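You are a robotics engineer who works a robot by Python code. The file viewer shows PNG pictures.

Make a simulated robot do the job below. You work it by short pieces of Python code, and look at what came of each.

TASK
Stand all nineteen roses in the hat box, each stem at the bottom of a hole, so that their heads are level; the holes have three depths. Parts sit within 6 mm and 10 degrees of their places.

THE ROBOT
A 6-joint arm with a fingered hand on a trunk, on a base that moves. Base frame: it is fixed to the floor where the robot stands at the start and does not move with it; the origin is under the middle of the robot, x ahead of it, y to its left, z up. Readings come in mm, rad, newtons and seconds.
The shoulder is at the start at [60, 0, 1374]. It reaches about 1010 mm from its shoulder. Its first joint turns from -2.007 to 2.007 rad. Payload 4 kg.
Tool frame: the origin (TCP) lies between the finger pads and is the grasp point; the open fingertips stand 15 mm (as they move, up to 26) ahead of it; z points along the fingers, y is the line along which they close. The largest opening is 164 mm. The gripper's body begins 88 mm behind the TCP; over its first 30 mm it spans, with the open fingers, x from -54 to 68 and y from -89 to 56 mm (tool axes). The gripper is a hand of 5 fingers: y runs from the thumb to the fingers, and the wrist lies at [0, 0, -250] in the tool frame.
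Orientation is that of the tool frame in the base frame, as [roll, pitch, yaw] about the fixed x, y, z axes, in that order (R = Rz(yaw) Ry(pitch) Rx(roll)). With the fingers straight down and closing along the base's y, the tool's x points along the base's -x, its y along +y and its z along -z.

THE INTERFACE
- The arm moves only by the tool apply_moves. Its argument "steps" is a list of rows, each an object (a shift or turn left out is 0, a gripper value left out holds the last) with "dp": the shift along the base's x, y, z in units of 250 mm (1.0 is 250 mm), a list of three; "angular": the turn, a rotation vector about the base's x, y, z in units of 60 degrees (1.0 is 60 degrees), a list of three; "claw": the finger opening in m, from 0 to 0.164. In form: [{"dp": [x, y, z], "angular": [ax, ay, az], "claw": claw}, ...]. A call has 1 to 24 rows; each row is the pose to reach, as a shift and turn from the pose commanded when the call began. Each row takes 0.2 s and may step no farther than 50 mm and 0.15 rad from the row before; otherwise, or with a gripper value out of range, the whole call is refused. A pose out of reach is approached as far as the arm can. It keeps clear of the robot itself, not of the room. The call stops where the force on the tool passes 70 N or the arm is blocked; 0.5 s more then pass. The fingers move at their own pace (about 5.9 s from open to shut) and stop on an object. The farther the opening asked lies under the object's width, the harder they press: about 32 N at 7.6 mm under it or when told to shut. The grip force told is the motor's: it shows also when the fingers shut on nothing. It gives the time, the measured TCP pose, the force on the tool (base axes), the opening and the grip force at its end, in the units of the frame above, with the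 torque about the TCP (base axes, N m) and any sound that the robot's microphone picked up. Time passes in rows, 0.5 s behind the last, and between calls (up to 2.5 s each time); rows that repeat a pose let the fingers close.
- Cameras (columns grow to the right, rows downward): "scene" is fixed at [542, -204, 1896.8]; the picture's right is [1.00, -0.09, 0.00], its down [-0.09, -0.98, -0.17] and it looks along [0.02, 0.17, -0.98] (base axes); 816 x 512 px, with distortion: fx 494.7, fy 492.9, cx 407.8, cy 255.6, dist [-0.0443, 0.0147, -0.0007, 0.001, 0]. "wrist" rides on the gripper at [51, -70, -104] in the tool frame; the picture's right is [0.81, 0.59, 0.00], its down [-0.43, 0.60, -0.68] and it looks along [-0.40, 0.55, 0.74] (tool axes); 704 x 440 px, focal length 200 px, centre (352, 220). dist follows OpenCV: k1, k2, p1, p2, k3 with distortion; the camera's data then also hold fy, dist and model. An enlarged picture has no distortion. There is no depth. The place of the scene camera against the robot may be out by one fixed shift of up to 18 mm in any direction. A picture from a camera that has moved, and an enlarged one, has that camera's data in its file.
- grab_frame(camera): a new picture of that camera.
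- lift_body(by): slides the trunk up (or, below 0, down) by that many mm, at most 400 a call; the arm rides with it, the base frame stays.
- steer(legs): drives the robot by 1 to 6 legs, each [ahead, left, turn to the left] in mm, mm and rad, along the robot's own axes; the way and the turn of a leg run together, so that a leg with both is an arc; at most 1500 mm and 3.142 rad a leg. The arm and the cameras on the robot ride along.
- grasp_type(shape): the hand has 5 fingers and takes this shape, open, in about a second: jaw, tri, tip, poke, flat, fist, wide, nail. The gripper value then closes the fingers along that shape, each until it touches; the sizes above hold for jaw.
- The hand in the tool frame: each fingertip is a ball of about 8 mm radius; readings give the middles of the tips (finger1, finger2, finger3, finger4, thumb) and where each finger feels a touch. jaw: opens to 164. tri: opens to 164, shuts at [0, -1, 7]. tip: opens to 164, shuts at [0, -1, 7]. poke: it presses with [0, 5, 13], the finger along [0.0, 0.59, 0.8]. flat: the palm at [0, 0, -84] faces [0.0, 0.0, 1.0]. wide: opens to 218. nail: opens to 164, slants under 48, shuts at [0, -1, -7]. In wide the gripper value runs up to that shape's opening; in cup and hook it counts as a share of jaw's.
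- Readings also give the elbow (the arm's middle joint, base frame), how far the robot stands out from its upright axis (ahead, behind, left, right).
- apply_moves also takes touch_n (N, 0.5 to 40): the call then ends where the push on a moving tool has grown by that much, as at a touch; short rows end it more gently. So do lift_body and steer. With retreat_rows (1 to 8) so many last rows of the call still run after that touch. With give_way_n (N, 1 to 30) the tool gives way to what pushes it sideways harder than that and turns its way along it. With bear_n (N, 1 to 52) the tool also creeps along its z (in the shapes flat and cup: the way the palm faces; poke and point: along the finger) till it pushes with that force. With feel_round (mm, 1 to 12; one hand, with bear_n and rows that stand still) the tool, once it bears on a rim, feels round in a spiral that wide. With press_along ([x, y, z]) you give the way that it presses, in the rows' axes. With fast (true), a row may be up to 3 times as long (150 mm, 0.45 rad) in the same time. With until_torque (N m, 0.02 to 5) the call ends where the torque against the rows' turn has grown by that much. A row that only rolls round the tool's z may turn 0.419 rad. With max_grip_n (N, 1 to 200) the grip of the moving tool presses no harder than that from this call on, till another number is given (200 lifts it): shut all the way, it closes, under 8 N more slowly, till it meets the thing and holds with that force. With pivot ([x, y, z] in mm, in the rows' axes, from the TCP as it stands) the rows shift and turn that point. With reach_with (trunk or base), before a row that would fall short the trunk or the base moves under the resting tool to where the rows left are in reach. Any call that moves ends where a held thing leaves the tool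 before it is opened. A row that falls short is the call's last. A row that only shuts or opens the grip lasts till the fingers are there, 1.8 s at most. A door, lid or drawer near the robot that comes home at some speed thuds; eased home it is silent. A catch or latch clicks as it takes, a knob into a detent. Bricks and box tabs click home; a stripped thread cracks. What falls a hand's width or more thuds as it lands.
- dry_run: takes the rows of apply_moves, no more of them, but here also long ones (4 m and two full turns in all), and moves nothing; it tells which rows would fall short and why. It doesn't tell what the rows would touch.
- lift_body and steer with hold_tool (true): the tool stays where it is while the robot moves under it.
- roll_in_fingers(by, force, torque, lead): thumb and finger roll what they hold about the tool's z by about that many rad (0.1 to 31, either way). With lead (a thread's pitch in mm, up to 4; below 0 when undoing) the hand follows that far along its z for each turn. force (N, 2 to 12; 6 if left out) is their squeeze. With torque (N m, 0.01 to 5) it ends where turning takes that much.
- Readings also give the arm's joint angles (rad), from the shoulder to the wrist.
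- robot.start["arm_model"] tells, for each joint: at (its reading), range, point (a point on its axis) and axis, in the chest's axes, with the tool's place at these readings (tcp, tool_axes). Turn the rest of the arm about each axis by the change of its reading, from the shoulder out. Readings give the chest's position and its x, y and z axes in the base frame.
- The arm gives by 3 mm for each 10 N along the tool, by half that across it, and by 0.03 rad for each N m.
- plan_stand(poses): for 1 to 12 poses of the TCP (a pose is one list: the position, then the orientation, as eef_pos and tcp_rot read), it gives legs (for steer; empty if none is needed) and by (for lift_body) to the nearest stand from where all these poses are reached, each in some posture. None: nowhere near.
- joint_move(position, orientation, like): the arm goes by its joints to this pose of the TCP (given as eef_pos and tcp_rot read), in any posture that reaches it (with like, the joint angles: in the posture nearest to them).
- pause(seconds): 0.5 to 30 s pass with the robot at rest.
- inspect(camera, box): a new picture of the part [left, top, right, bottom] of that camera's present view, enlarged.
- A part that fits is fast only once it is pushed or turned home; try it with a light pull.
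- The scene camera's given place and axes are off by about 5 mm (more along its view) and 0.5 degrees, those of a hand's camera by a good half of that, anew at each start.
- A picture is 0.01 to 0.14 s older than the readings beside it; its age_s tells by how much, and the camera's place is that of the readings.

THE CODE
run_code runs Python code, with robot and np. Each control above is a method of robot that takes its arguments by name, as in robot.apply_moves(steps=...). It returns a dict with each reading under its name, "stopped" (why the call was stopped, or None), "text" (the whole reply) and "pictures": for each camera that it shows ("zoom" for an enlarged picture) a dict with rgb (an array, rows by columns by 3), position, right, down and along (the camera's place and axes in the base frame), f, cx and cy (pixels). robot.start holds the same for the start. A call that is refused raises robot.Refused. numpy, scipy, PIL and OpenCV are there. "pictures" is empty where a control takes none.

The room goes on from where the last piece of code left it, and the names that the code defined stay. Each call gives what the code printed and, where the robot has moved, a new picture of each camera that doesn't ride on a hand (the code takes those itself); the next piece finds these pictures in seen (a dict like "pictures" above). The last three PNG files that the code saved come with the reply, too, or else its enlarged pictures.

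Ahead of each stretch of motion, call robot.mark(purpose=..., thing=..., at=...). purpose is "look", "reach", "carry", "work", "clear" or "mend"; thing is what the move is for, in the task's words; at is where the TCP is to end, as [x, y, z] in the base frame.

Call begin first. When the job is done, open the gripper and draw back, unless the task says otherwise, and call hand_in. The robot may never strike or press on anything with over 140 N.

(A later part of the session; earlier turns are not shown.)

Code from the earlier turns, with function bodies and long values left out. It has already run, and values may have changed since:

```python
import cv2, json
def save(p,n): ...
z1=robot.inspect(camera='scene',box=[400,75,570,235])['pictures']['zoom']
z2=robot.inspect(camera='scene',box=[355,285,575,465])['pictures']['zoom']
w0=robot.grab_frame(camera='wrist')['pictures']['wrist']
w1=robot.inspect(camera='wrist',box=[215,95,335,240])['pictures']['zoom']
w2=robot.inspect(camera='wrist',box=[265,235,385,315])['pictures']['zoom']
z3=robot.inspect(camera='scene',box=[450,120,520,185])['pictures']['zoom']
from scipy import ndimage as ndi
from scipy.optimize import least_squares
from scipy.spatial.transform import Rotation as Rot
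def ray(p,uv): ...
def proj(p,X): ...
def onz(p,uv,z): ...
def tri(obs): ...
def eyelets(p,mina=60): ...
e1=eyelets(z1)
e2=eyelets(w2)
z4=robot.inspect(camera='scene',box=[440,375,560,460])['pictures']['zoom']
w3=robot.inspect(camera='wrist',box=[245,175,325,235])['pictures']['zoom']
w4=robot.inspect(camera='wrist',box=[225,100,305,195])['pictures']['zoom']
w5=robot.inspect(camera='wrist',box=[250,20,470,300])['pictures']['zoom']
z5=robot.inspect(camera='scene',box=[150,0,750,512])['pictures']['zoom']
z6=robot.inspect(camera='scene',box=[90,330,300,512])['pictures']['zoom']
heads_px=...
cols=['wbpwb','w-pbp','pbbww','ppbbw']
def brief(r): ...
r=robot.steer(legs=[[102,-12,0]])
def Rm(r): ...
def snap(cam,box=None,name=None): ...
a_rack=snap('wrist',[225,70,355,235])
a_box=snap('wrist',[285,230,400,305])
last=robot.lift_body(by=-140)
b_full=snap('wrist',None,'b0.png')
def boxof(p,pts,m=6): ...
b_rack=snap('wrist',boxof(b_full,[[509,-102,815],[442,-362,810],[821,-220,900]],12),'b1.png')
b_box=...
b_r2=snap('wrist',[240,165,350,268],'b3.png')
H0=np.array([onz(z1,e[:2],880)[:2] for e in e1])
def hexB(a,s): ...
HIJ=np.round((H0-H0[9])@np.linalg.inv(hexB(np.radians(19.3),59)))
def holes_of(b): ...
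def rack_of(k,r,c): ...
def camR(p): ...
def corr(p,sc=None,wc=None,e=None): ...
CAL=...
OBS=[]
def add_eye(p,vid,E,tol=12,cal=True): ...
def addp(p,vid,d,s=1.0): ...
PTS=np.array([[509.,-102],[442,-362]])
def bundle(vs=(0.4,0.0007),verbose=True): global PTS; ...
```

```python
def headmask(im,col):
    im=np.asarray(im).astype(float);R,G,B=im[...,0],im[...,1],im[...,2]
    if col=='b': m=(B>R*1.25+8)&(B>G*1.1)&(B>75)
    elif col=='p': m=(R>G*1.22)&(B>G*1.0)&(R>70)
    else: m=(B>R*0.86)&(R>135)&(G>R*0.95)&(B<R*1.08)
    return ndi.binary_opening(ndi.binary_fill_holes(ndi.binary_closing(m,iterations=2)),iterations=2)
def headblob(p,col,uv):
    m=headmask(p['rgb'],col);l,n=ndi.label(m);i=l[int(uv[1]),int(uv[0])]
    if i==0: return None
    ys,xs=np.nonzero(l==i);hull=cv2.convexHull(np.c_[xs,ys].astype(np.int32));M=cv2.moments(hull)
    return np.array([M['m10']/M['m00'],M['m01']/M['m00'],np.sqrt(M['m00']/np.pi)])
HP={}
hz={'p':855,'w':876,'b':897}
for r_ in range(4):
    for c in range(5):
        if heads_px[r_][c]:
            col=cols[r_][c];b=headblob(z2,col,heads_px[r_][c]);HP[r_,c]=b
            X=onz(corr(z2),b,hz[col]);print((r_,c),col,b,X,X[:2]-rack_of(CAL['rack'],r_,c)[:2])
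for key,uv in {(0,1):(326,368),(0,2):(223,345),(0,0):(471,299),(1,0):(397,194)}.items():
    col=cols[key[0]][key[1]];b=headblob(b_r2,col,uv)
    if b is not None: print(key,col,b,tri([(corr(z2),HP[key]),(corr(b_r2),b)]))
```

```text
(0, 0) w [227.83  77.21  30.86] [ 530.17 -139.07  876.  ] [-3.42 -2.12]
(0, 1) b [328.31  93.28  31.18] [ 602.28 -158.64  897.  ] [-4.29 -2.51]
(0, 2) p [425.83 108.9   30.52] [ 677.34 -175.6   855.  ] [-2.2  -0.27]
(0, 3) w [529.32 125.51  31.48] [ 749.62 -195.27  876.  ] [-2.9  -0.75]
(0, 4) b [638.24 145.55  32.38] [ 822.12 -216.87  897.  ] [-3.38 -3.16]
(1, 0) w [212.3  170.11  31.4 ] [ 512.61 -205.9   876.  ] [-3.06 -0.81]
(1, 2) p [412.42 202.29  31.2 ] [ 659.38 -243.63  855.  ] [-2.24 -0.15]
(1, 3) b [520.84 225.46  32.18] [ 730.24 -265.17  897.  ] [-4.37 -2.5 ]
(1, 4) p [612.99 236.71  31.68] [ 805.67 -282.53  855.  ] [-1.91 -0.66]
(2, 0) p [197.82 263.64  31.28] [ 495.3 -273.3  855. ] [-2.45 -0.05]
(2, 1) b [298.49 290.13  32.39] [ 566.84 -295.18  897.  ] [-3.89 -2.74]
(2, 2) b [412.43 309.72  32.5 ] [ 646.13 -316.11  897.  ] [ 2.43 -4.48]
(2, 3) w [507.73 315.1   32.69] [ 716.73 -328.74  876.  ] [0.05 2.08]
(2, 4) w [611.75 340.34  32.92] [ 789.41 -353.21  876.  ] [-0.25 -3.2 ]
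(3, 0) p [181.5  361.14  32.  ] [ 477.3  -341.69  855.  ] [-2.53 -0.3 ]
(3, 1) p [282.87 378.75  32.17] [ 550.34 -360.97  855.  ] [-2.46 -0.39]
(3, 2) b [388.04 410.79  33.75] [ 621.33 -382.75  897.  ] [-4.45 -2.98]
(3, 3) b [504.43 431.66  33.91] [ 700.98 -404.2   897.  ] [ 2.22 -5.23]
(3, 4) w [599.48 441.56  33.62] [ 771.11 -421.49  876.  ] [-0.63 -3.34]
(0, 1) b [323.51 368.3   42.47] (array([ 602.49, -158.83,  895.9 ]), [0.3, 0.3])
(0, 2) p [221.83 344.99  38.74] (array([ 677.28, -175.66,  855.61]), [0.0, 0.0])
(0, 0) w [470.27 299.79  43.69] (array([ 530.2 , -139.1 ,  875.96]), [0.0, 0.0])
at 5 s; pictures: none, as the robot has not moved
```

```python
hz={'p':856,'w':876,'b':896}
def Rtool(psi,axis=(0,0,-1)):
    z=np.array(axis,float);z/=np.linalg.norm(z);y=np.array([np.cos(np.radians(psi)),np.sin(np.radians(psi)),0]);y-=z*(y@z);y/=np.linalg.norm(y)
    return np.c_[np.cross(y,z),y,z]
CMD=dict(p=np.array(last['eef_pos']),R=Rm(last))
LOG=[]
def send(poses,claws=None,**kw):
    global last
    rows=[]
    for i,(p,R) in enumerate(poses):
        row={'dp':((np.array(p)-CMD['p'])/250).tolist(),'angular':(Rot.from_matrix(R@CMD['R'].T).as_rotvec()/(np.pi/3)).tolist()}
        c=claws if not isinstance(claws,(list,tuple)) else claws[i]
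        if c is not None: row['claw']=c/1000
        rows.append(row)
    last=robot.apply_moves(steps=rows,**kw)
    if last['stopped'] is None: CMD.update(p=np.array(poses[-1][0],float),R=poses[-1][1])
    else: CMD.update(p=np.array(last['eef_pos']),R=Rm(last))
    LOG.append((poses[-1],{k:v for k,v in last.items() if k!='pictures'}))
    return last
def path(wps,R1=None,vmax=42,acc=16,rad=25,rspan=(0,1),nmin=1):
    # rounded polyline with eased ends; the turn is spread over the share rspan of the way
    P=[CMD['p']]+[np.array(w,float) for w in wps];D=[P[0]]
    for a,b,c in zip(P,P[1:],P[2:]):
        la,lc=np.linalg.norm(a-b),np.linalg.norm(c-b);d=min(rad,la/2,lc/2)
        A=b+(a-b)/la*d;C=b+(c-b)/lc*d
        D+=[(1-t)**2*A+2*t*(1-t)*b+t*t*C for t in np.linspace(0,1,9)]
    D=np.array(D+[P[-1]]);S=np.r_[0,np.cumsum(np.linalg.norm(np.diff(D,axis=0),axis=1))];L=max(S[-1],1e-6)
    R0=CMD['R'];R1=R0 if R1 is None else R1;rv=Rot.from_matrix(R1@R0.T).as_rotvec()
    ss=np.linspace(0,L,400);sm=(ss[1:]+ss[:-1])/2;v=np.minimum(vmax,np.sqrt(2*acc*np.minimum(sm,L-sm))+2);T=np.r_[0,np.cumsum(np.diff(ss)/v)]
    n=max(nmin,int(np.ceil(T[-1])))
    while True:
        s=np.interp(np.linspace(0,T[-1],n+1),T,ss);fr=np.clip((s/L-rspan[0])/(rspan[1]-rspan[0]),0,1)
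        if np.diff(fr).max()*np.linalg.norm(rv)<0.145: break
        n+=1
    return [(np.array([np.interp(si,S,D[:,k]) for k in range(3)]),Rot.from_rotvec(rv*f_).as_matrix()@R0) for si,f_ in zip(s[1:],fr[1:])]
def st(r=None):
    r=r or last
    print('t',r['time_s'],'stop',r['stopped'],'pos',r['eef_pos'],'err',np.array(r['eef_pos'])-CMD['p'],'rerr',1e3*Rot.from_matrix(Rm(r)@CMD['R'].T).as_rotvec(),'F',r['ft_force'],'gap',r['finger_gap'],'grip',r['gripper_force'],{k:r[k] for k in r if k not in robot.start})
def rose(key):
    col=cols[key[0]][key[1]];X=onz(corr(z2),HP[key],CAL['rack'][2]+{'p':43,'w':63,'b':83}[col])
    a=rack_of(CAL['rack'],*key)-[0,0,12]-X
    return X,a/np.linalg.norm(a),col
X,ax,_=rose((0,1));print(X,ax)
robot.mark(purpose='reach',thing='first long (blue) rose',at=(X-ax*15).tolist())
send(path([X-ax*75],Rtool(7,ax),nmin=17),60);st();print(last['fingertips'],last['joint angles'],last['chest position'])
c_full=snap('wrist',None,'c0.png')
```

```text
[ 602.33 -158.61  896.14] [ 0.04  0.03 -1.  ]
t 9.2 stop None pos [599.0, -162.1, 970.8] err [ 0.01 -1.54 -0.24] rerr [-0.76  2.76 -1.91] F [-0.2, -0.2, -0.5] gap 61.3 grip 0.1 {"joints allow a turn about the tool's z of": [3.491, -2.443]}
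[[110.4, -35.5, -8.9], [22.2, 30.7, 6.7], [-22.5, 30.8, 5.8], [-110.9, -36.1, -9.7], [-0.3, -37.3, 6.9]] [0.356, 0.461, 0.0, 2.079, 0.073, 0.571, -0.536] [103.6, -12.6, 1232.2]
at 9 s; pictures: scene, c0.png
```

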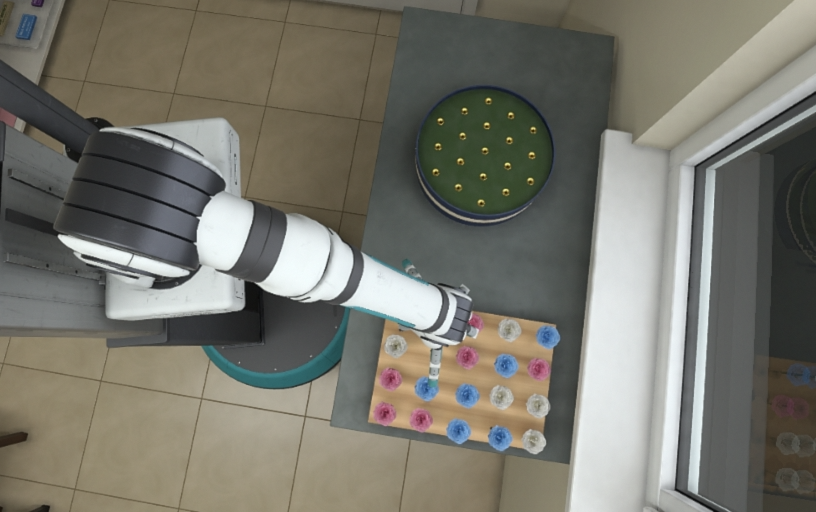

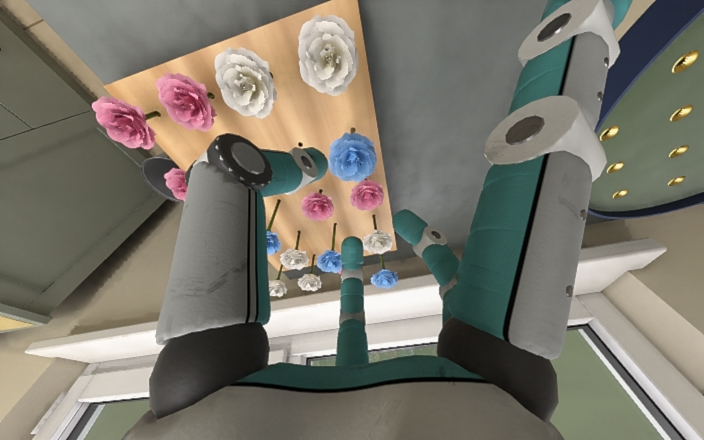

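```python
c1=snap('wrist',[255,175,415,305],'c1.png');c2=snap('wrist',[270,110,410,200],'c2.png');c3=snap('wrist',[585,35,704,215],'c3.png')
c4=snap('wrist',[85,40,285,165])
print(eyelets(c3))
```

```text
[]
at 9 s; pictures: c1.png, c2.png, c3.png
```

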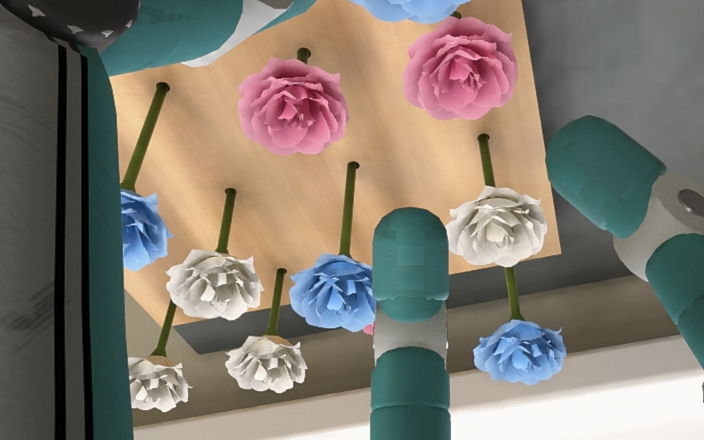

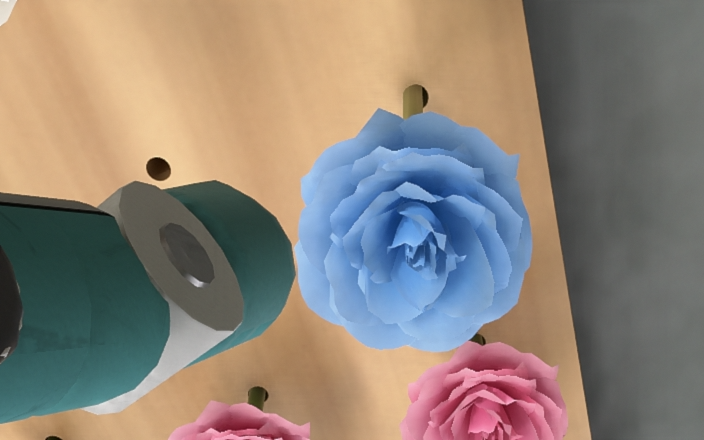

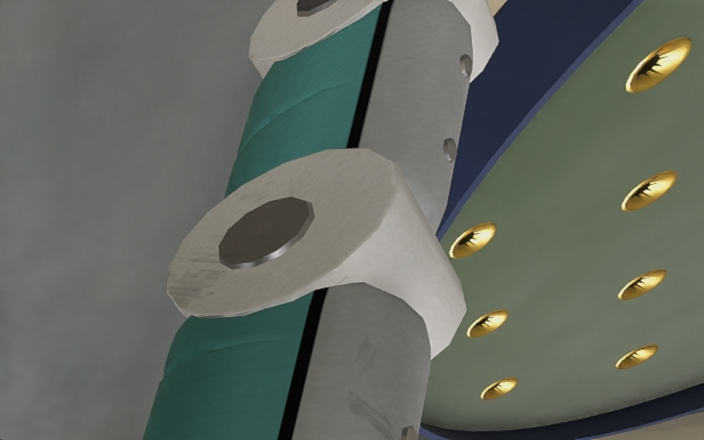

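```python
def eyelets2(p,tolmm=6):
    im=np.asarray(p['rgb']).astype(int)
    m=(im[...,0]>im[...,1]+3)&(im[...,0]>im[...,2]+40)|((im[...,0]>225)&(im[...,1]>215)&(im[...,0]>im[...,2]+15))
    m=ndi.binary_closing(m,iterations=2);l,n=ndi.label(m);q=corr(p);Hh=holes_of(CAL['box']);out={}
    th=np.linspace(0,2*np.pi,24,endpoint=False);ring=7.2*np.c_[np.cos(th),np.sin(th),0*th]
    for i,sl in enumerate(ndi.find_objects(l)):
        ys,xs=np.nonzero(l[sl]==i+1);ys=ys+sl[0].start;xs=xs+sl[1].start
        if len(xs)<30 or xs.min()<3 or ys.min()<3 or xs.max()>im.shape[1]-4 or ys.max()>im.shape[0]-4: continue
        M=cv2.moments(cv2.convexHull(np.c_[xs,ys].astype(np.int32)))
        if M['m00']<20: continue
        c=np.array([M['m10'],M['m01']])/M['m00'];X=onz(q,c,Hh[0,2]);d=np.linalg.norm(Hh-X,axis=1);j=int(d.argmin())
        if d[j]>tolmm: continue
        M2=cv2.moments(proj(q,Hh[j]+ring).astype(np.float32));c2_=np.array([M2['m10'],M2['m01']])/M2['m00']
        out[j]=(c-(c2_-proj(q,Hh[j])),M['m00']/M2['m00'],X-Hh[j])
    return out
E=eyelets2(c3,15);print(E)
for j,(uv,a,_) in E.items():
    if a>0.8: OBS.append((c3,3,('h',j),uv,0.6))
addp(c1,3,{('r',2,2):(162.5,88),('r',1,2):(304,53),('r',1,3):(353,165.5),('r',0,3):(484,137.5),('r',2,3):(230.5,191),('r',2,4):(281,270.5)})
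addp(c2,3,{('r',1,1):(158.5,168.5),('r',0,1):(415.5,97),('r',1,2):(258,395.5)})
bundle()
b=headblob(c2,'b',(415,230));print(b,tri([(corr(z2),HP[0,1]),(corr(c2),b)]),rose((0,1)))
c5=snap('wrist',[362,258,408,295],'c5.png');c6=snap('wrist',[262,245,326,302],'c6.png')
print('sill',tri([(corr(z1),(795,175)),(corr(c_full),(656,239))]))
```

```text
{16: (array([658.09,  65.42]), 1.1956157981300084, array([-0.29,  2.72,  0.  ])), 14: (array([648.83, 190.86]), 1.212371865369556, array([0.22, 3.01, 0.  ])), 18: (array([472.37, 240.33]), 1.1934724251692725, array([0.26, 2.55, 0.  ])), 12: (array([642.06, 284.33]), 1.177493568153166, array([0.92, 3.41, 0.  ])), 17: (array([487.51, 323.27]), 1.1974256574994517, array([0.88, 2.92, 0.  ])), 10: (array([636.51, 356.49]), 1.1960535282055444, array([1.53, 3.65, 0.  ])), 15: (array([498.81, 388.22]), 1.2186448917681079, array([1.46, 3.04, 0.  ]))}
sc [-3.9387, 7.6572, 7.8902, -0.0038, 0.0008, 0.0029] +- [2.7769, 2.1551, 3.1112, 0.0018, 0.0026, 0.003]
wc [-0.8963, 0.64, 1.0834, 0.006, 0.0023, -0.0009] +- [0.8289, 1.6189, 1.7464, 0.0007, 0.002, 0.0022]
box [745.4176, 198.3218, 871.4129, 0.3338, 59.9183] +- [1.879, 1.7646, 2.4509, 0.003, 0.1757]
rack [587.6355, -224.2623, 816.5202, -0.2566, 75.0204, 70.0385] +- [0.6391, 0.6143, 2.4923, 0.0031, 0.2452, 0.2318]
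rms [0.12, 0.3, 0.23, 0.49, 0.4, 0.17, 0.42, 1.15, 0.95, 0.47, 0.56, 0.23, 0.53, 0.51]
[[ 0.46  0.08 -0.09  0.2   0.1  -0.01]
 [-0.99 -0.03  0.16 -0.37  0.49  0.6 ]
 [ 0.23 -0.01  0.31 -0.16 -0.21 -1.09]
 [ 0.01 -0.04 -0.41  0.5  -0.29  0.29]]
[412.76 232.08 120.25] (array([ 601.46, -158.89,  895.12]), [0.1, 0.1]) (array([ 601.23, -158.98,  899.52]), array([ 0.04,  0.03, -1.  ]), 'b')
sill (array([1028.86,  229.69,  860.16]), [1.7, 1.7])
at 9 s; pictures: c5.png, c6.png
```

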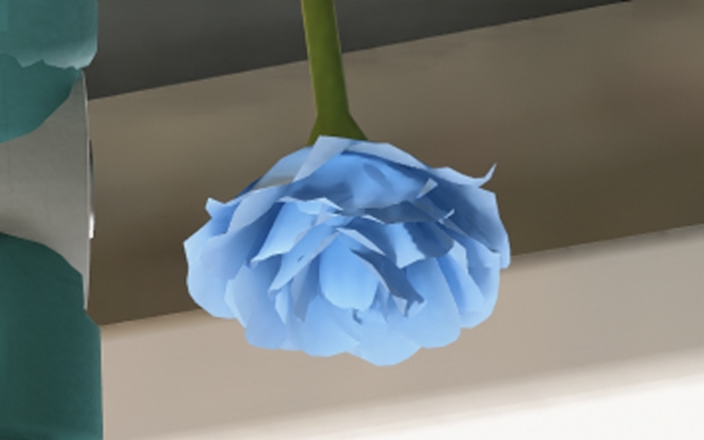

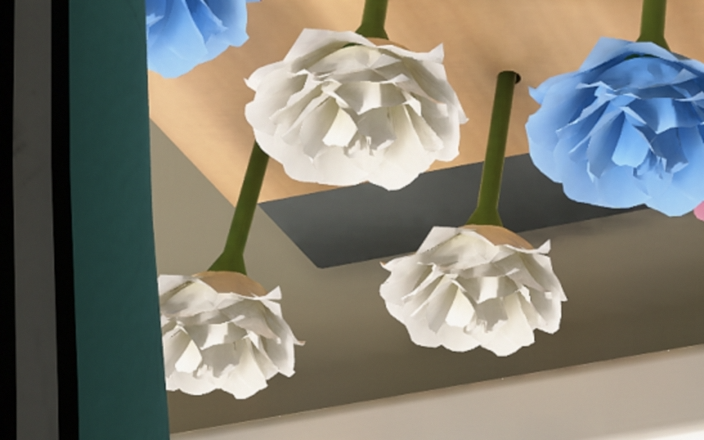

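```python
HZ={'p':855.5,'w':875.5,'b':895.5}
def rose(key):
    col=cols[key[0]][key[1]];X=onz(corr(z2),HP[key],HZ[col])
    a=rack_of(CAL['rack'],*key)-[0,0,12]-X
    return X,a/np.linalg.norm(a),col
X,ax,_=rose((0,1))
CMD['p']=CMD['p']+[0,-0.7,0]
G=X-ax*8
robot.mark(purpose='reach',thing='first long (blue) rose',at=G.tolist())
send(path([G],Rtool(-15,ax),rspan=(0,0.7),vmax=20));st()
d0=snap('wrist',[250,90,455,300],'d0.png')
send([(CMD['p'],CMD['R'])],0,max_grip_n=6);st();print(last['text'])
d1=snap('wrist',[250,90,455,300],'d1.png')
```

```text
t 10.6 stop None pos [601.6, -159.0, 902.9] err [ 0.46  0.03 -0.59] rerr [0.93 2.34 1.09] F [1.0, -0.2, -0.5] gap 61.3 grip 0.1 {"joints allow a turn about the tool's z of": [3.142, -2.793]}
t 12.3 stop None pos [601.3, -159.3, 903.0] err [ 0.16 -0.27 -0.49] rerr [1.38 0.15 1.02] F [-0.2, 0.7, 0.6] gap 37.2 grip 4.1 {'mean force': [0.1, 0.18, 0.49], 'touch': [None, [12.6, 18.7, 7.4], [-12.3, 17.9, 6.2], None, [0.3, -19.9, 7.2]], "joints allow a turn about the tool's z of": [3.142, -2.793]}
time_s: 12.3
eef_pos: [601.3, -159.3, 903.0]
tcp_rot: [3.107, -0.037, 1.31]
ft_force: [-0.2, 0.7, 0.6]
mean force: [0.1, 0.18, 0.49]
wrist_torque: [-0.01, 0.0, 0.02]
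finger_gap: 37.2
gripper_force: 4.1
shape: tri
fingertips: [[105.2, -34.1, -4.5], [16.5, 22.9, 8.0], [-16.8, 22.9, 6.9], [-105.1, -34.9, -4.0], [-0.4, -25.6, 6.4]]
touch: [-, [12.6, 18.7, 7.4], [-12.3, 17.9, 6.2], -, [0.3, -19.9, 7.2]]
joint angles: [0.349, 0.621, 0.0, 2.054, 0.094, 0.435, -0.173]
elbow: [383.5, -90.8, 1495.9]
joints allow a turn about the tool's z of: [3.142, -2.793]
trunk travel left (down, up): [-762.0, 228.0]
robot x, y, heading: [100.9, -14.7, 0.0]
stands out: [565.0, 314.0, 308.0, 308.0]
chest position: [103.7, -12.6, 1232.2]
chest axes: [[1.0, 0.0014, -0.0014], [-0.0014, 1.0, -0.0002], [0.0014, 0.0002, 1.0]]
at 12 s; pictures: scene, d0.png, d1.png
```

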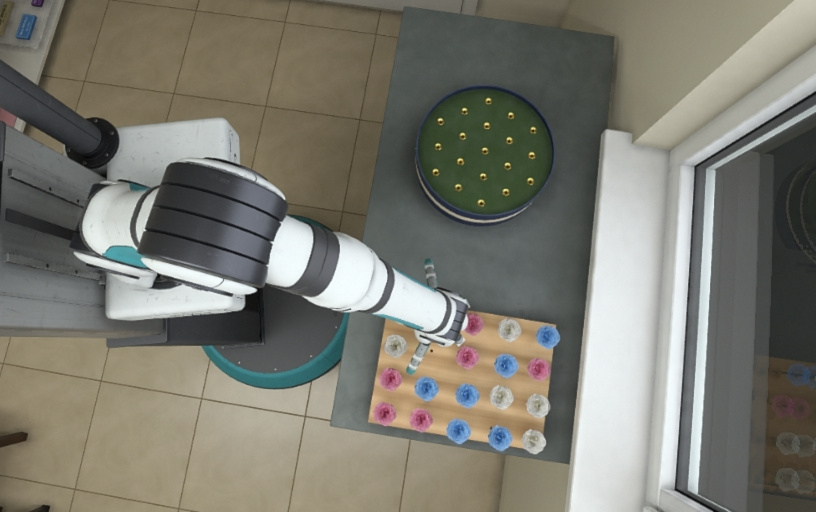

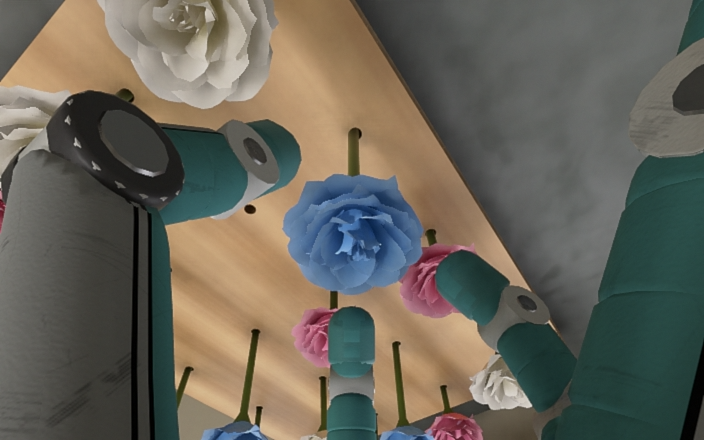

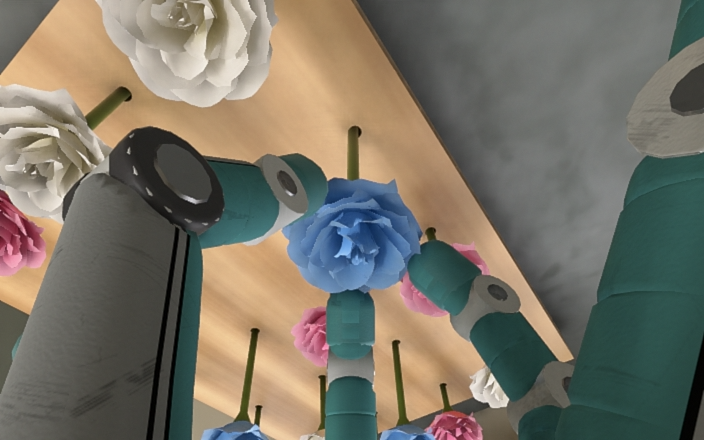

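```python
addp(d0,4,{('r',1,1):(250,209),('r',0,1):(355,133),('r',2,2):(255.5,331.5),('r',1,3):(396,343.5),('r',0,2):(431.5,233)})
Hh=holes_of(CAL['box'])
T=np.r_[Hh[9,:2],1025]
robot.mark(purpose='carry',thing='first long (blue) rose',at=[Hh[9,0],Hh[9,1],920])
P0=CMD['p'].copy()
send(path([P0-ax*95,[660,-15,1035],T],Rtool(31),rspan=(0.17,0.95),rad=45,acc=10));st();print(last['fingertips'])
e_full=snap('wrist',None,'e0.png')
e_w=snap('wrist',[300,105,405,230],'e1.png')
sfull=snap('scene')
e_s=snap('scene',boxof(corr(sfull),[T-[0,0,150],T],22),'e2.png')
```

```text
t 16.4 stop None pos [744.2, 196.4, 1021.4] err [-1.22 -1.92 -3.6 ] rerr [-3.05  1.2  -4.85] F [0.6, -0.3, -0.8] gap 38.2 grip 5.8 {'touch': [None, [12.6, 17.3, 6.9], [-11.9, 18.9, 5.9], None, [-0.6, -20.0, 5.3]], "joints allow a turn about the tool's z of": [3.142, -2.793]}
[[90.4, -29.2, 5.0], [17.3, 21.7, 7.1], [-16.6, 22.9, 6.4], [-89.6, -28.9, 5.1], [0.6, -25.5, 6.1]]
at 16 s; pictures: scene, e0.png, e1.png, e2.png
```

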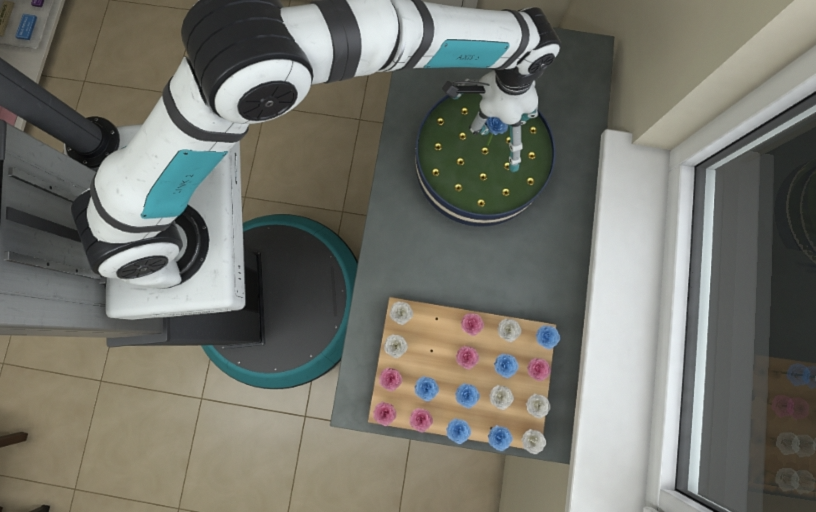

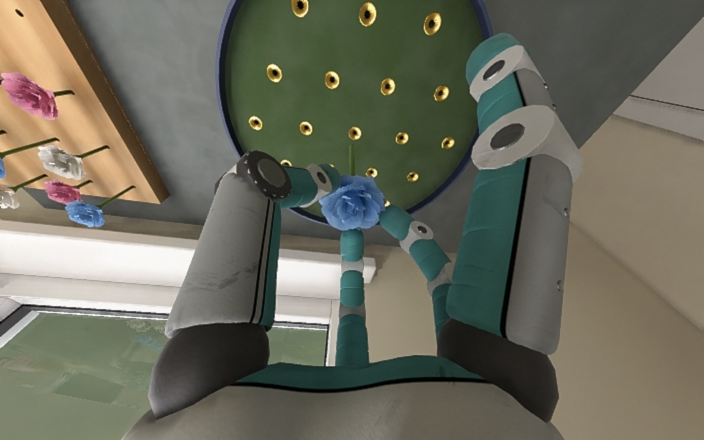

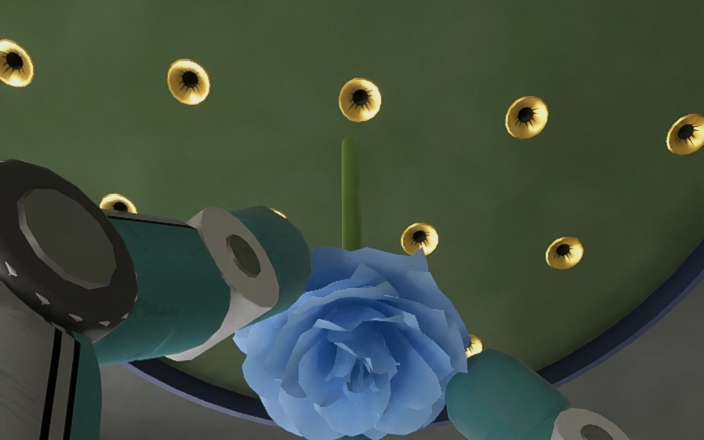

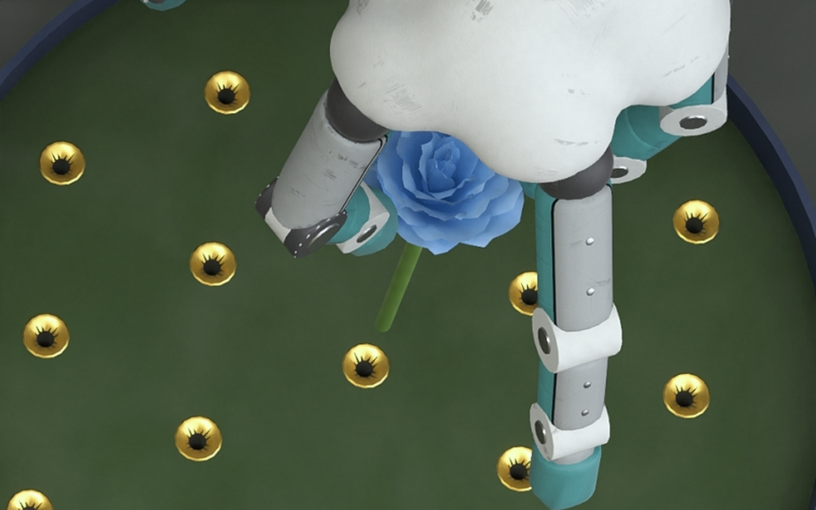

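```python
e_w2=snap('wrist',[235,0,470,190],'e3.png')
for p in (e_w,e_w2):
    E=eyelets2(p,15)
    for j,(uv,a,d) in E.items():
        print(j,round(a,2),d[:2],end=' | ')
        if 1.08<a<1.3: OBS.append((p,5,('h',j),uv,0.5))
    print()
e_r=snap('wrist',[0,0,180,235],'e4.png')
s_r=snap('scene',[410,300,470,365],'e5.png')
bundle()
for p in (w0,a_rack,b_full,c_full,d0,d1,e_full,e_w2): print(p['R'].T@(p['position']-p['tcp']),np.round(p['R'].T@p['along'],4).tolist(),np.round(p['R'].T@p['right'],4).tolist())
tip=tri([(corr(e_w),(347.5,143)),(corr(e_s),(383,325))]);print(tip,Rm(last).T@(tip[0]-last['eef_pos']))
```

```text
14 1.14 [0.26 1.85] | 9 1.15 [0.24 1.56] | 4 1.15 [0.25 1.46] | 17 0.56 [-3.08  2.74] | 12 0.05 [-5.16  5.68] | 7 1.1 [-0.16  1.42] | 2 1.15 [0.16 1.42] | 5 0.4 [-0.61  5.05] | 
8 1.12 [0.59 1.6 ] | 3 1.13 [0.56 1.38] | 16 1.13 [0.44 1.98] | 11 1.13 [0.44 1.71] | 6 1.15 [0.33 1.45] | 1 1.15 [0.35 1.26] | 18 1.09 [0.12 2.12] | 14 1.12 [0.2  1.74] | 9 1.13 [0.19 1.38] | 4 1.16 [0.22 1.3 ] | 0 1.17 [0.21 1.31] | 17 0.55 [-3.17  2.55] | 7 1.13 [-0.34  1.37] | 2 1.19 [-0.05  1.28] | 
sc [-3.1723, 8.5061, 9.361, -0.004, 0.0008, 0.0031] +- [2.7221, 2.1009, 2.6218, 0.0018, 0.0025, 0.0013]
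wc [-0.5928, 0.8277, 1.3983, 0.0062, 0.0021, -0.0011] +- [0.5118, 1.5527, 1.734, 0.0006, 0.0009, 0.001]
box [746.699, 199.994, 870.0657, 0.3336, 60.0701] +- [0.733, 0.6754, 2.2643, 0.0013, 0.0723]
rack [588.4005, -223.728, 815.2137, -0.2568, 75.2084, 70.1954] +- [0.3818, 0.3736, 2.3163, 0.0016, 0.1645, 0.1631]
rms [0.13, 0.32, 0.23, 0.5, 0.38, 0.15, 0.41, 1.1, 0.95, 0.48, 0.6, 0.23, 0.54, 0.5, 0.43, 0.43, 0.36]
[[ 0.35  0.05 -0.1   0.18  0.17  0.08]
 [-0.92 -0.05  0.16 -0.39  0.45  0.73]
 [ 0.29 -0.06  0.14  0.05 -0.23 -0.88]
 [ 0.22  0.51 -0.98  0.62 -0.02  0.29]
 [-0.25 -0.35  0.09 -0.1  -0.3  -0.07]
 [ 0.04 -0.06  0.35 -0.16  0.01 -0.23]]
[  50.74  -71.1  -105.91] [-0.3985, 0.5458, 0.7371] [0.8094, 0.5874, 0.0026]
[  49.79  -71.2  -105.36] [-0.3981, 0.5457, 0.7374] [0.8092, 0.5876, 0.0019]
[  50.88  -70.2  -104.11] [-0.3982, 0.5456, 0.7374] [0.8084, 0.5886, 0.0011]
[  51.59  -69.48 -104.99] [-0.3984, 0.5484, 0.7352] [0.8098, 0.5868, 0.001]
[  50.91  -70.7  -104.69] [-0.3963, 0.5498, 0.7353] [0.8103, 0.5862, -0.0014]
[  50.59  -71.38 -105.53] [-0.3993, 0.5484, 0.7346] [0.8089, 0.5879, 0.0007]
[  51.96  -69.08 -105.63] [-0.3979, 0.5461, 0.7373] [0.8089, 0.588, 0.0011]
[  51.96  -69.08 -105.63] [-0.3979, 0.5461, 0.7373] [0.8089, 0.588, 0.0011]
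(array([745.08, 196.26, 912.28]), [0.3, 0.3]) [ -0.35   0.97 109.12]
at 16 s; pictures: e3.png, e4.png, e5.png
```

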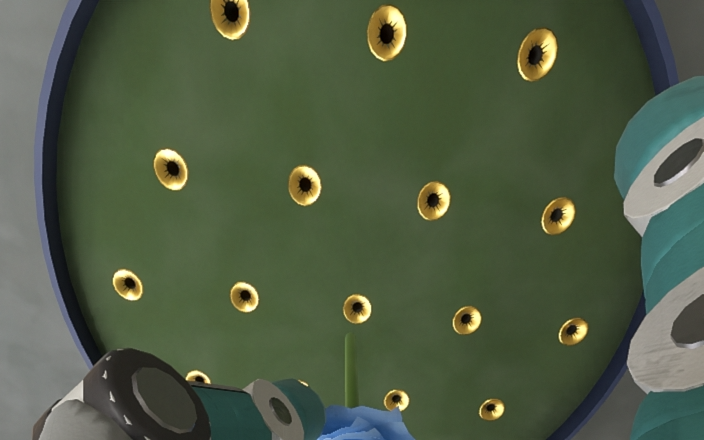

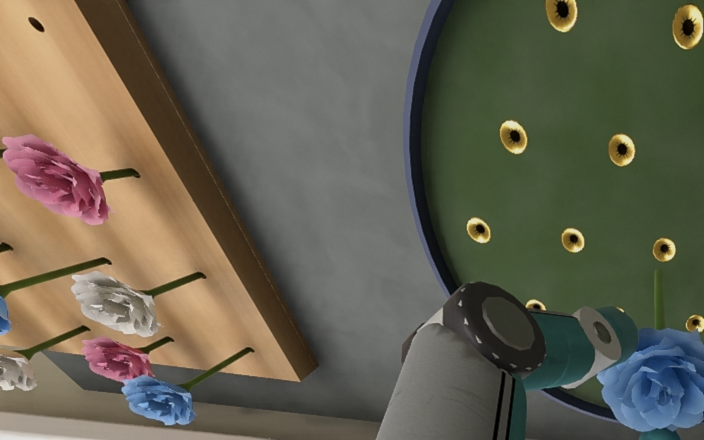

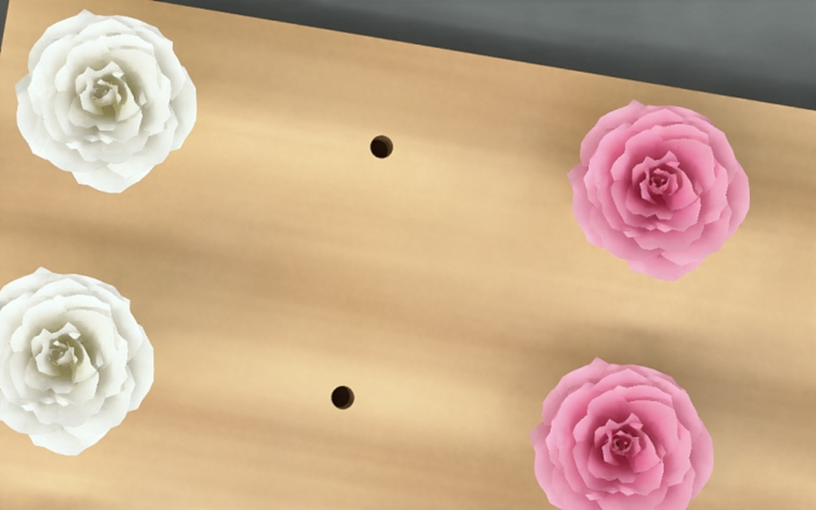

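```python
addp(s_r,None,{('r',0,1):(381.5,146.5),('r',1,1):(342.5,397.5)},0.7)
addp(e_r,5,{('r',0,1):(36,24)})
bundle(verbose=False);Hh=holes_of(CAL['box'])
CAMT=np.array([51.0,-70.3,-105.2])
def tcp_cam():
    p=snap('wrist');return p['position']-Rm(last)@CAMT
print(tcp_cam())
CMD['p']=(tcp_cam()+np.array(last['eef_pos']))/2
tipT=Rm(last).T@(tip[0]-CMD['p']);print(tipT)
xy=(Hh[9]-Rm(last)@tipT)[:2]
Z0=Hh[9,2]+111.5
send(path([np.r_[xy,Z0+5]]));st();print(tcp_cam())
f_w=snap('wrist',[320,120,385,185],'f1.png');f_s=snap('scene',boxof(corr(sfull),[Hh[9],Hh[9]+[0,0,60]],14),'f2.png')
```

```text
[ 744.76  197.85 1021.82]
[ -0.83   0.36 109.33]
t 17.4 stop None pos [747.3, 200.3, 987.4] err [ 1.25 -0.56  0.82] rerr [-4.07  2.92 -4.85] F [0.3, -0.4, 0.1] gap 38.2 grip 5.0 {'touch': [None, [11.1, 18.0, 7.1], [-13.8, 17.7, 6.6], None, [-0.2, -19.7, 6.4]], "joints allow a turn about the tool's z of": [3.142, -2.793]}
[747.38 201.84 986.58]
at 17 s; pictures: scene, f1.png, f2.png
```

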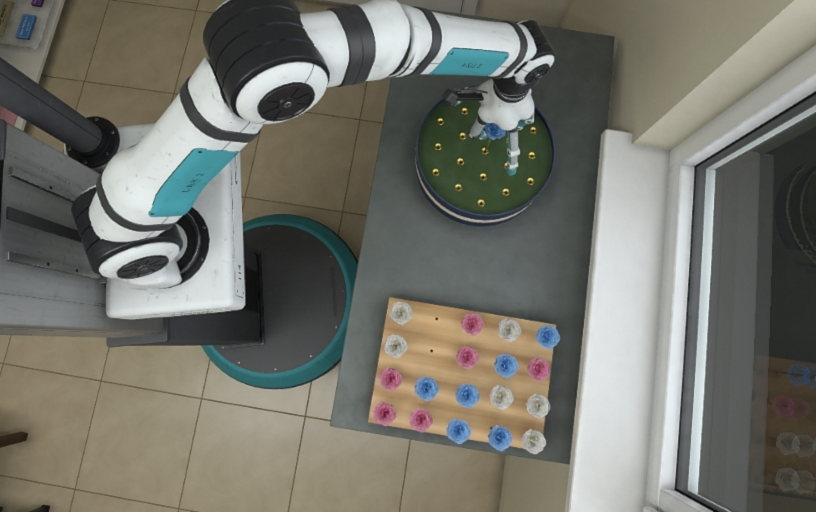

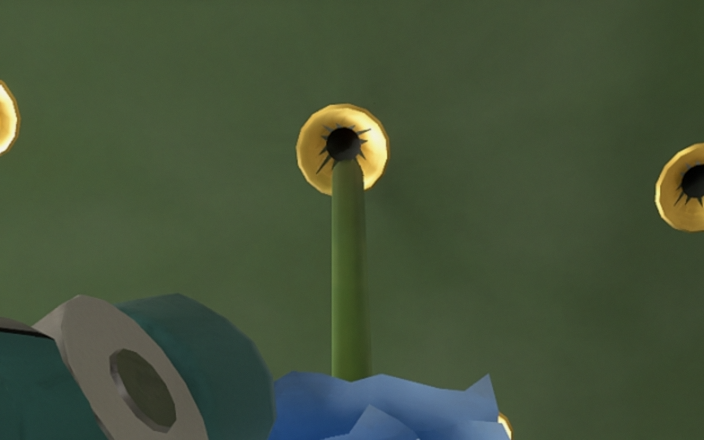

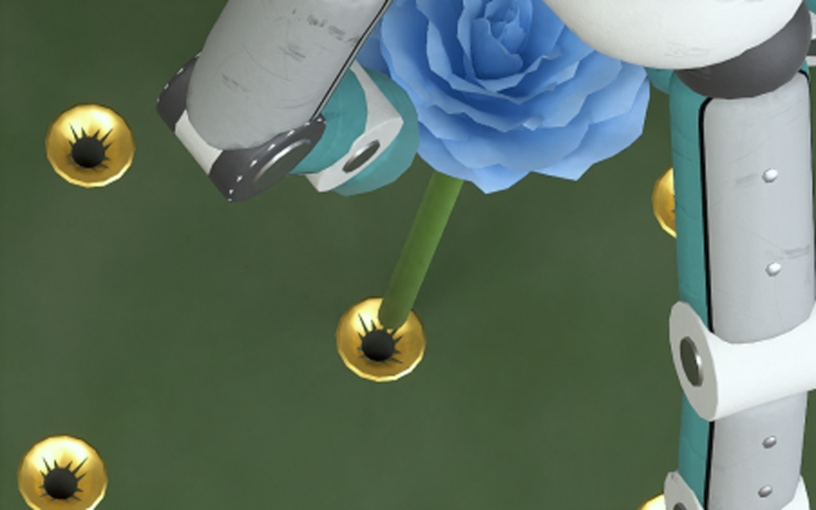

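```python
tip=tri([(corr(f_w),(347.5,171)),(corr(f_s),(393,315))]);print(tip,tip[0]-Hh[9])
d=np.r_[(Hh[9]-tip[0])[:2],0]
P0=CMD['p']+d
send([(P0-[0,0,3.4*(i+1)],CMD['R']) for i in range(24)],touch_n=2.0);st();print(last['text'])
print('depth',Z0-last['eef_pos'][2])
g_w=snap('wrist',[290,110,415,250],'g1.png');g_s=snap('scene',boxof(corr(sfull),[Hh[9],Hh[9]+[0,0,60]],24),'g2.png')
```

```text
(array([747.55, 200.99, 877.16]), [0.5, 0.5]) [0.91 1.   7.08]
t 21.4 stop stopped in row 18: the force on the tool changed by as much as was asked; the commanded pose now lies on the row's line, as far along as the tool got pos [745.6, 202.3, 936.1] err [0. 0. 0.] rerr [0. 0. 0.] F [0.1, -1.4, -1.5] gap 38.3 grip 5.9 {'touch': [None, [12.0, 18.3, 7.3], [-11.5, 17.2, 5.6], None, [-0.1, -19.8, 6.9]], "joints allow a turn about the tool's z of": [3.142, -2.793], 'stopped in row 18': "the force on the tool changed by as much as was asked; the commanded pose now lies on the row's line, as far along as the tool got"}
time_s: 21.4
eef_pos: [745.6, 202.3, 936.1]
tcp_rot: [-3.137, 0.002, 2.107]
ft_force: [0.1, -1.4, -1.5]
wrist_torque: [-0.02, 0.03, -0.01]
finger_gap: 38.3
gripper_force: 5.9
shape: tri
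fingertips: [[90.3, -29.1, 5.2], [17.3, 21.7, 7.1], [-16.6, 22.9, 6.4], [-89.6, -28.6, 5.1], [0.6, -25.5, 6.1]]
touch: [-, [12.0, 18.3, 7.3], [-11.5, 17.2, 5.6], -, [-0.1, -19.8, 6.9]]
joint angles: [-0.347, 0.871, 0.0, 1.44, -0.003, 0.833, -0.185]
elbow: [441.4, 92.1, 1430.3]
joints allow a turn about the tool's z of: [3.142, -2.793]
trunk travel left (down, up): [-762.0, 228.0]
robot x, y, heading: [100.9, -14.7, 0.0]
stands out: [715.0, 314.0, 308.0, 308.0]
chest position: [105.2, -9.7, 1233.4]
chest axes: [[1.0, 0.0013, -0.002], [-0.0013, 1.0, -0.0016], [0.002, 0.0016, 1.0]]
stopped in row 18: the force on the tool changed by as much as was asked; the commanded pose now lies on the row's line, as far along as the tool got
depth 45.48117420479355
at 21 s; pictures: scene, g1.png, g2.png
```

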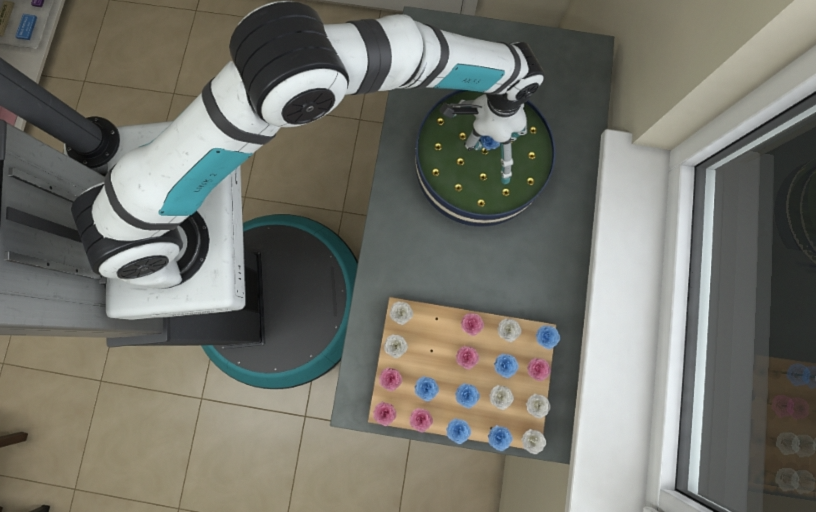

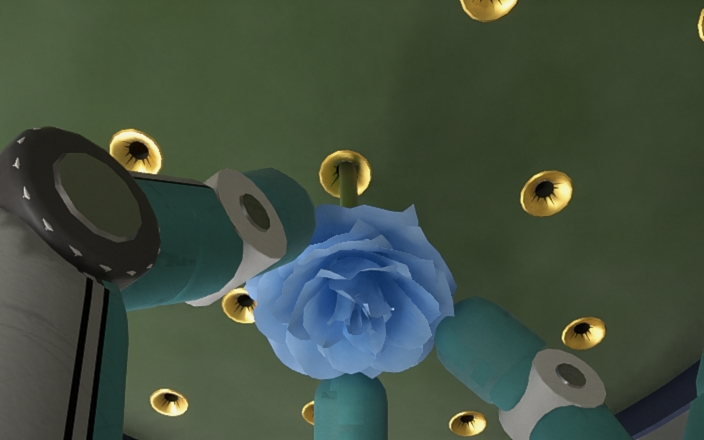

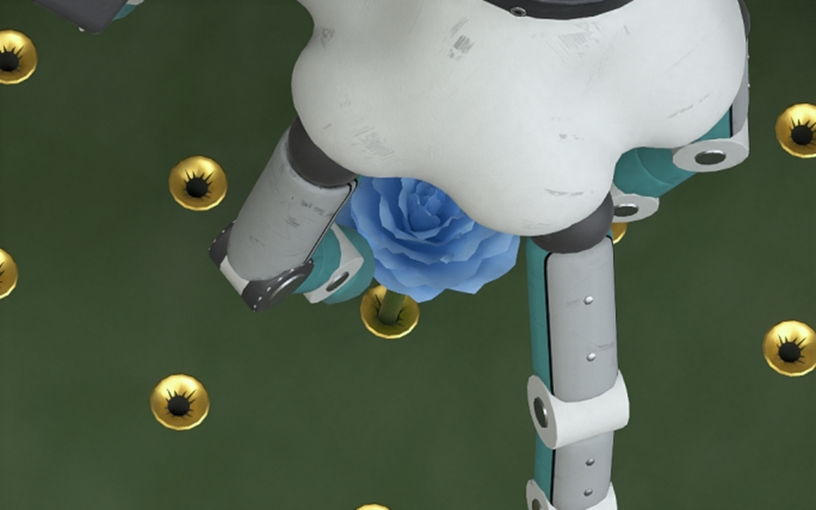

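```python
def norm_view(p,f=800,size=(400,500),c=(200,350)):
    s=f/p['f'];A=np.array([[s,0,c[0]-s*p['cx']],[0,s,c[1]-s*p['cy']]]);return cv2.warpAffine(np.asarray(p['rgb']).astype(np.uint8),A,size,flags=cv2.INTER_AREA)
def headshift(p,q):
    a=cv2.cvtColor(norm_view(p),cv2.COLOR_RGB2GRAY);b=cv2.cvtColor(norm_view(q),cv2.COLOR_RGB2GRAY)
    t=a[230:340,140:260];m=cv2.matchTemplate(b,t,cv2.TM_CCOEFF_NORMED);_,v,_,l=cv2.minMaxLoc(m);return (l[0]-140,l[1]-230,round(v,2))
print(headshift(d1,e_w),headshift(e_w,g_w),tcp_cam())
CMD['R']=Rtool(31);CMD['p']=(tcp_cam()+np.array(last['eef_pos']))/2
P0=np.r_[xy,CMD['p'][2]];print(P0,CMD['p'])
send([(P0-[0,0,2.0*(i+1)],CMD['R']) for i in range(18)],touch_n=3.5);st()
print('depth',Z0-last['eef_pos'][2],tcp_cam())
g_w2=snap('wrist',[290,110,415,250],'g1.png');print(headshift(e_w,g_w2))
```

```text
(2, 1, 0.76) (-1, 0, 0.98) [745.18 202.14 934.38]
[746.05 200.86 935.24] [745.39 202.22 935.24]
t 24.8 stop stopped in row 14: the force on the tool changed by as much as was asked; the commanded pose now lies on the row's line, as far along as the tool got pos [747.4, 199.5, 912.8] err [0. 0. 0.] rerr [0. 0. 0.] F [-1.0, -0.3, 1.3] gap 38.5 grip 5.7 {'touch': [None, [11.7, 18.2, 6.8], [-12.1, 18.4, 6.4], None, [-0.3, -20.0, 5.7]], "joints allow a turn about the tool's z of": [3.142, -2.793], 'stopped in row 14': "the force on the tool changed by as much as was asked; the commanded pose now lies on the row's line, as far along as the tool got"}
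depth 68.78117420479361 [746.08 199.64 911.78]
(-1, 2, 0.98)
at 25 s; pictures: scene, g1.png
```

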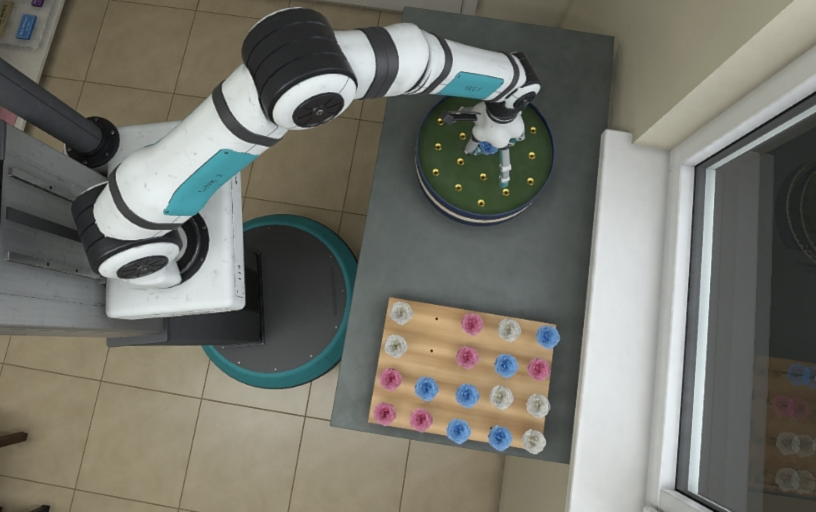

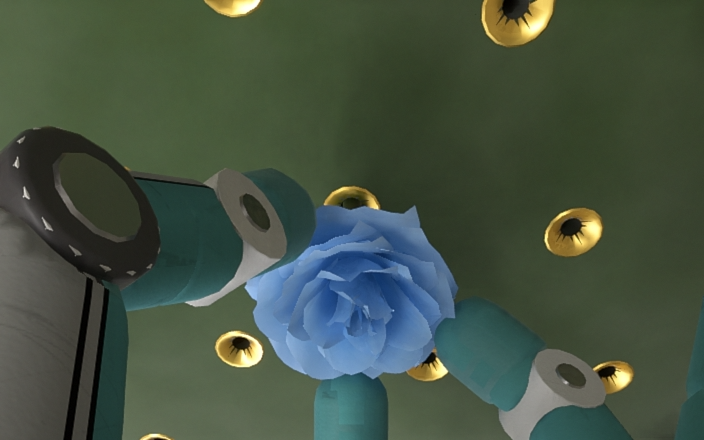

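```python
robot.mark(purpose='clear',thing='first long (blue) rose',at=(CMD['p']+[0,0,60]).tolist())
CMD['R']=Rtool(31)
send([(CMD['p'],CMD['R'])],56);st();print(last['fingertips'])
DEPTH={9:'b'};PLACED={9};TAKEN={(0,1)}
def onplane(p,uv,ang,off):
    o,d=ray(corr(p),uv);o=p['R'].T@(o-p['tcp']);d=p['R'].T@d
    e=np.array([np.cos(np.radians(ang)),np.sin(np.radians(ang)),0]);n=np.array([-e[1],e[0],0]);n*=np.sign(n@o)
    X=o+d*(off-n@o)/(n@d);return round(X@e,1),round(X[2],1)
print('thumb',onplane(e_w,(243,255),-90,9),onplane(e_w,(96,238),-90,11))
print('f2',onplane(e_full,(421,230),54,9))
print('f1 shut',onplane(e_full,(495,68),-18,9),onplane(e_full,(507,136),-18,11))
print('f1 60',onplane(c_full,(553,27),-18,9),onplane(c_full,(524,130),-18,11),'thumb 60',onplane(c_full,(304,163),-90,9),onplane(c_full,(247,158),-90,11))
h1=snap('wrist',[290,110,415,250],'g1.png')
```

```text
t 26.3 stop None pos [747.4, 199.5, 912.3] err [ 0.   0.  -0.5] rerr [-4.07  2.92 -4.85] F [0.0, -0.5, 0.4] gap 55.1 grip 0.2 {'mean force': [-0.03, 0.0, 0.83], "joints allow a turn about the tool's z of": [3.142, -2.793]}
[[110.2, -35.6, -9.6], [21.1, 29.1, 6.6], [-20.8, 29.0, 6.0], [-111.0, -35.8, -9.7], [-0.3, -35.8, 5.9]]
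thumb (np.float64(36.1), np.float64(-18.4)) (np.float64(55.3), np.float64(-43.9))
f2 (np.float64(44.3), np.float64(-15.0))
f1 shut (np.float64(90.2), np.float64(-26.6)) (np.float64(76.8), np.float64(-58.5))
f1 60 (np.float64(101.3), np.float64(-32.7)) (np.float64(79.0), np.float64(-59.4)) thumb 60 (np.float64(47.7), np.float64(-22.0)) (np.float64(65.5), np.float64(-50.2))
at 26 s; pictures: scene, g1.png
```

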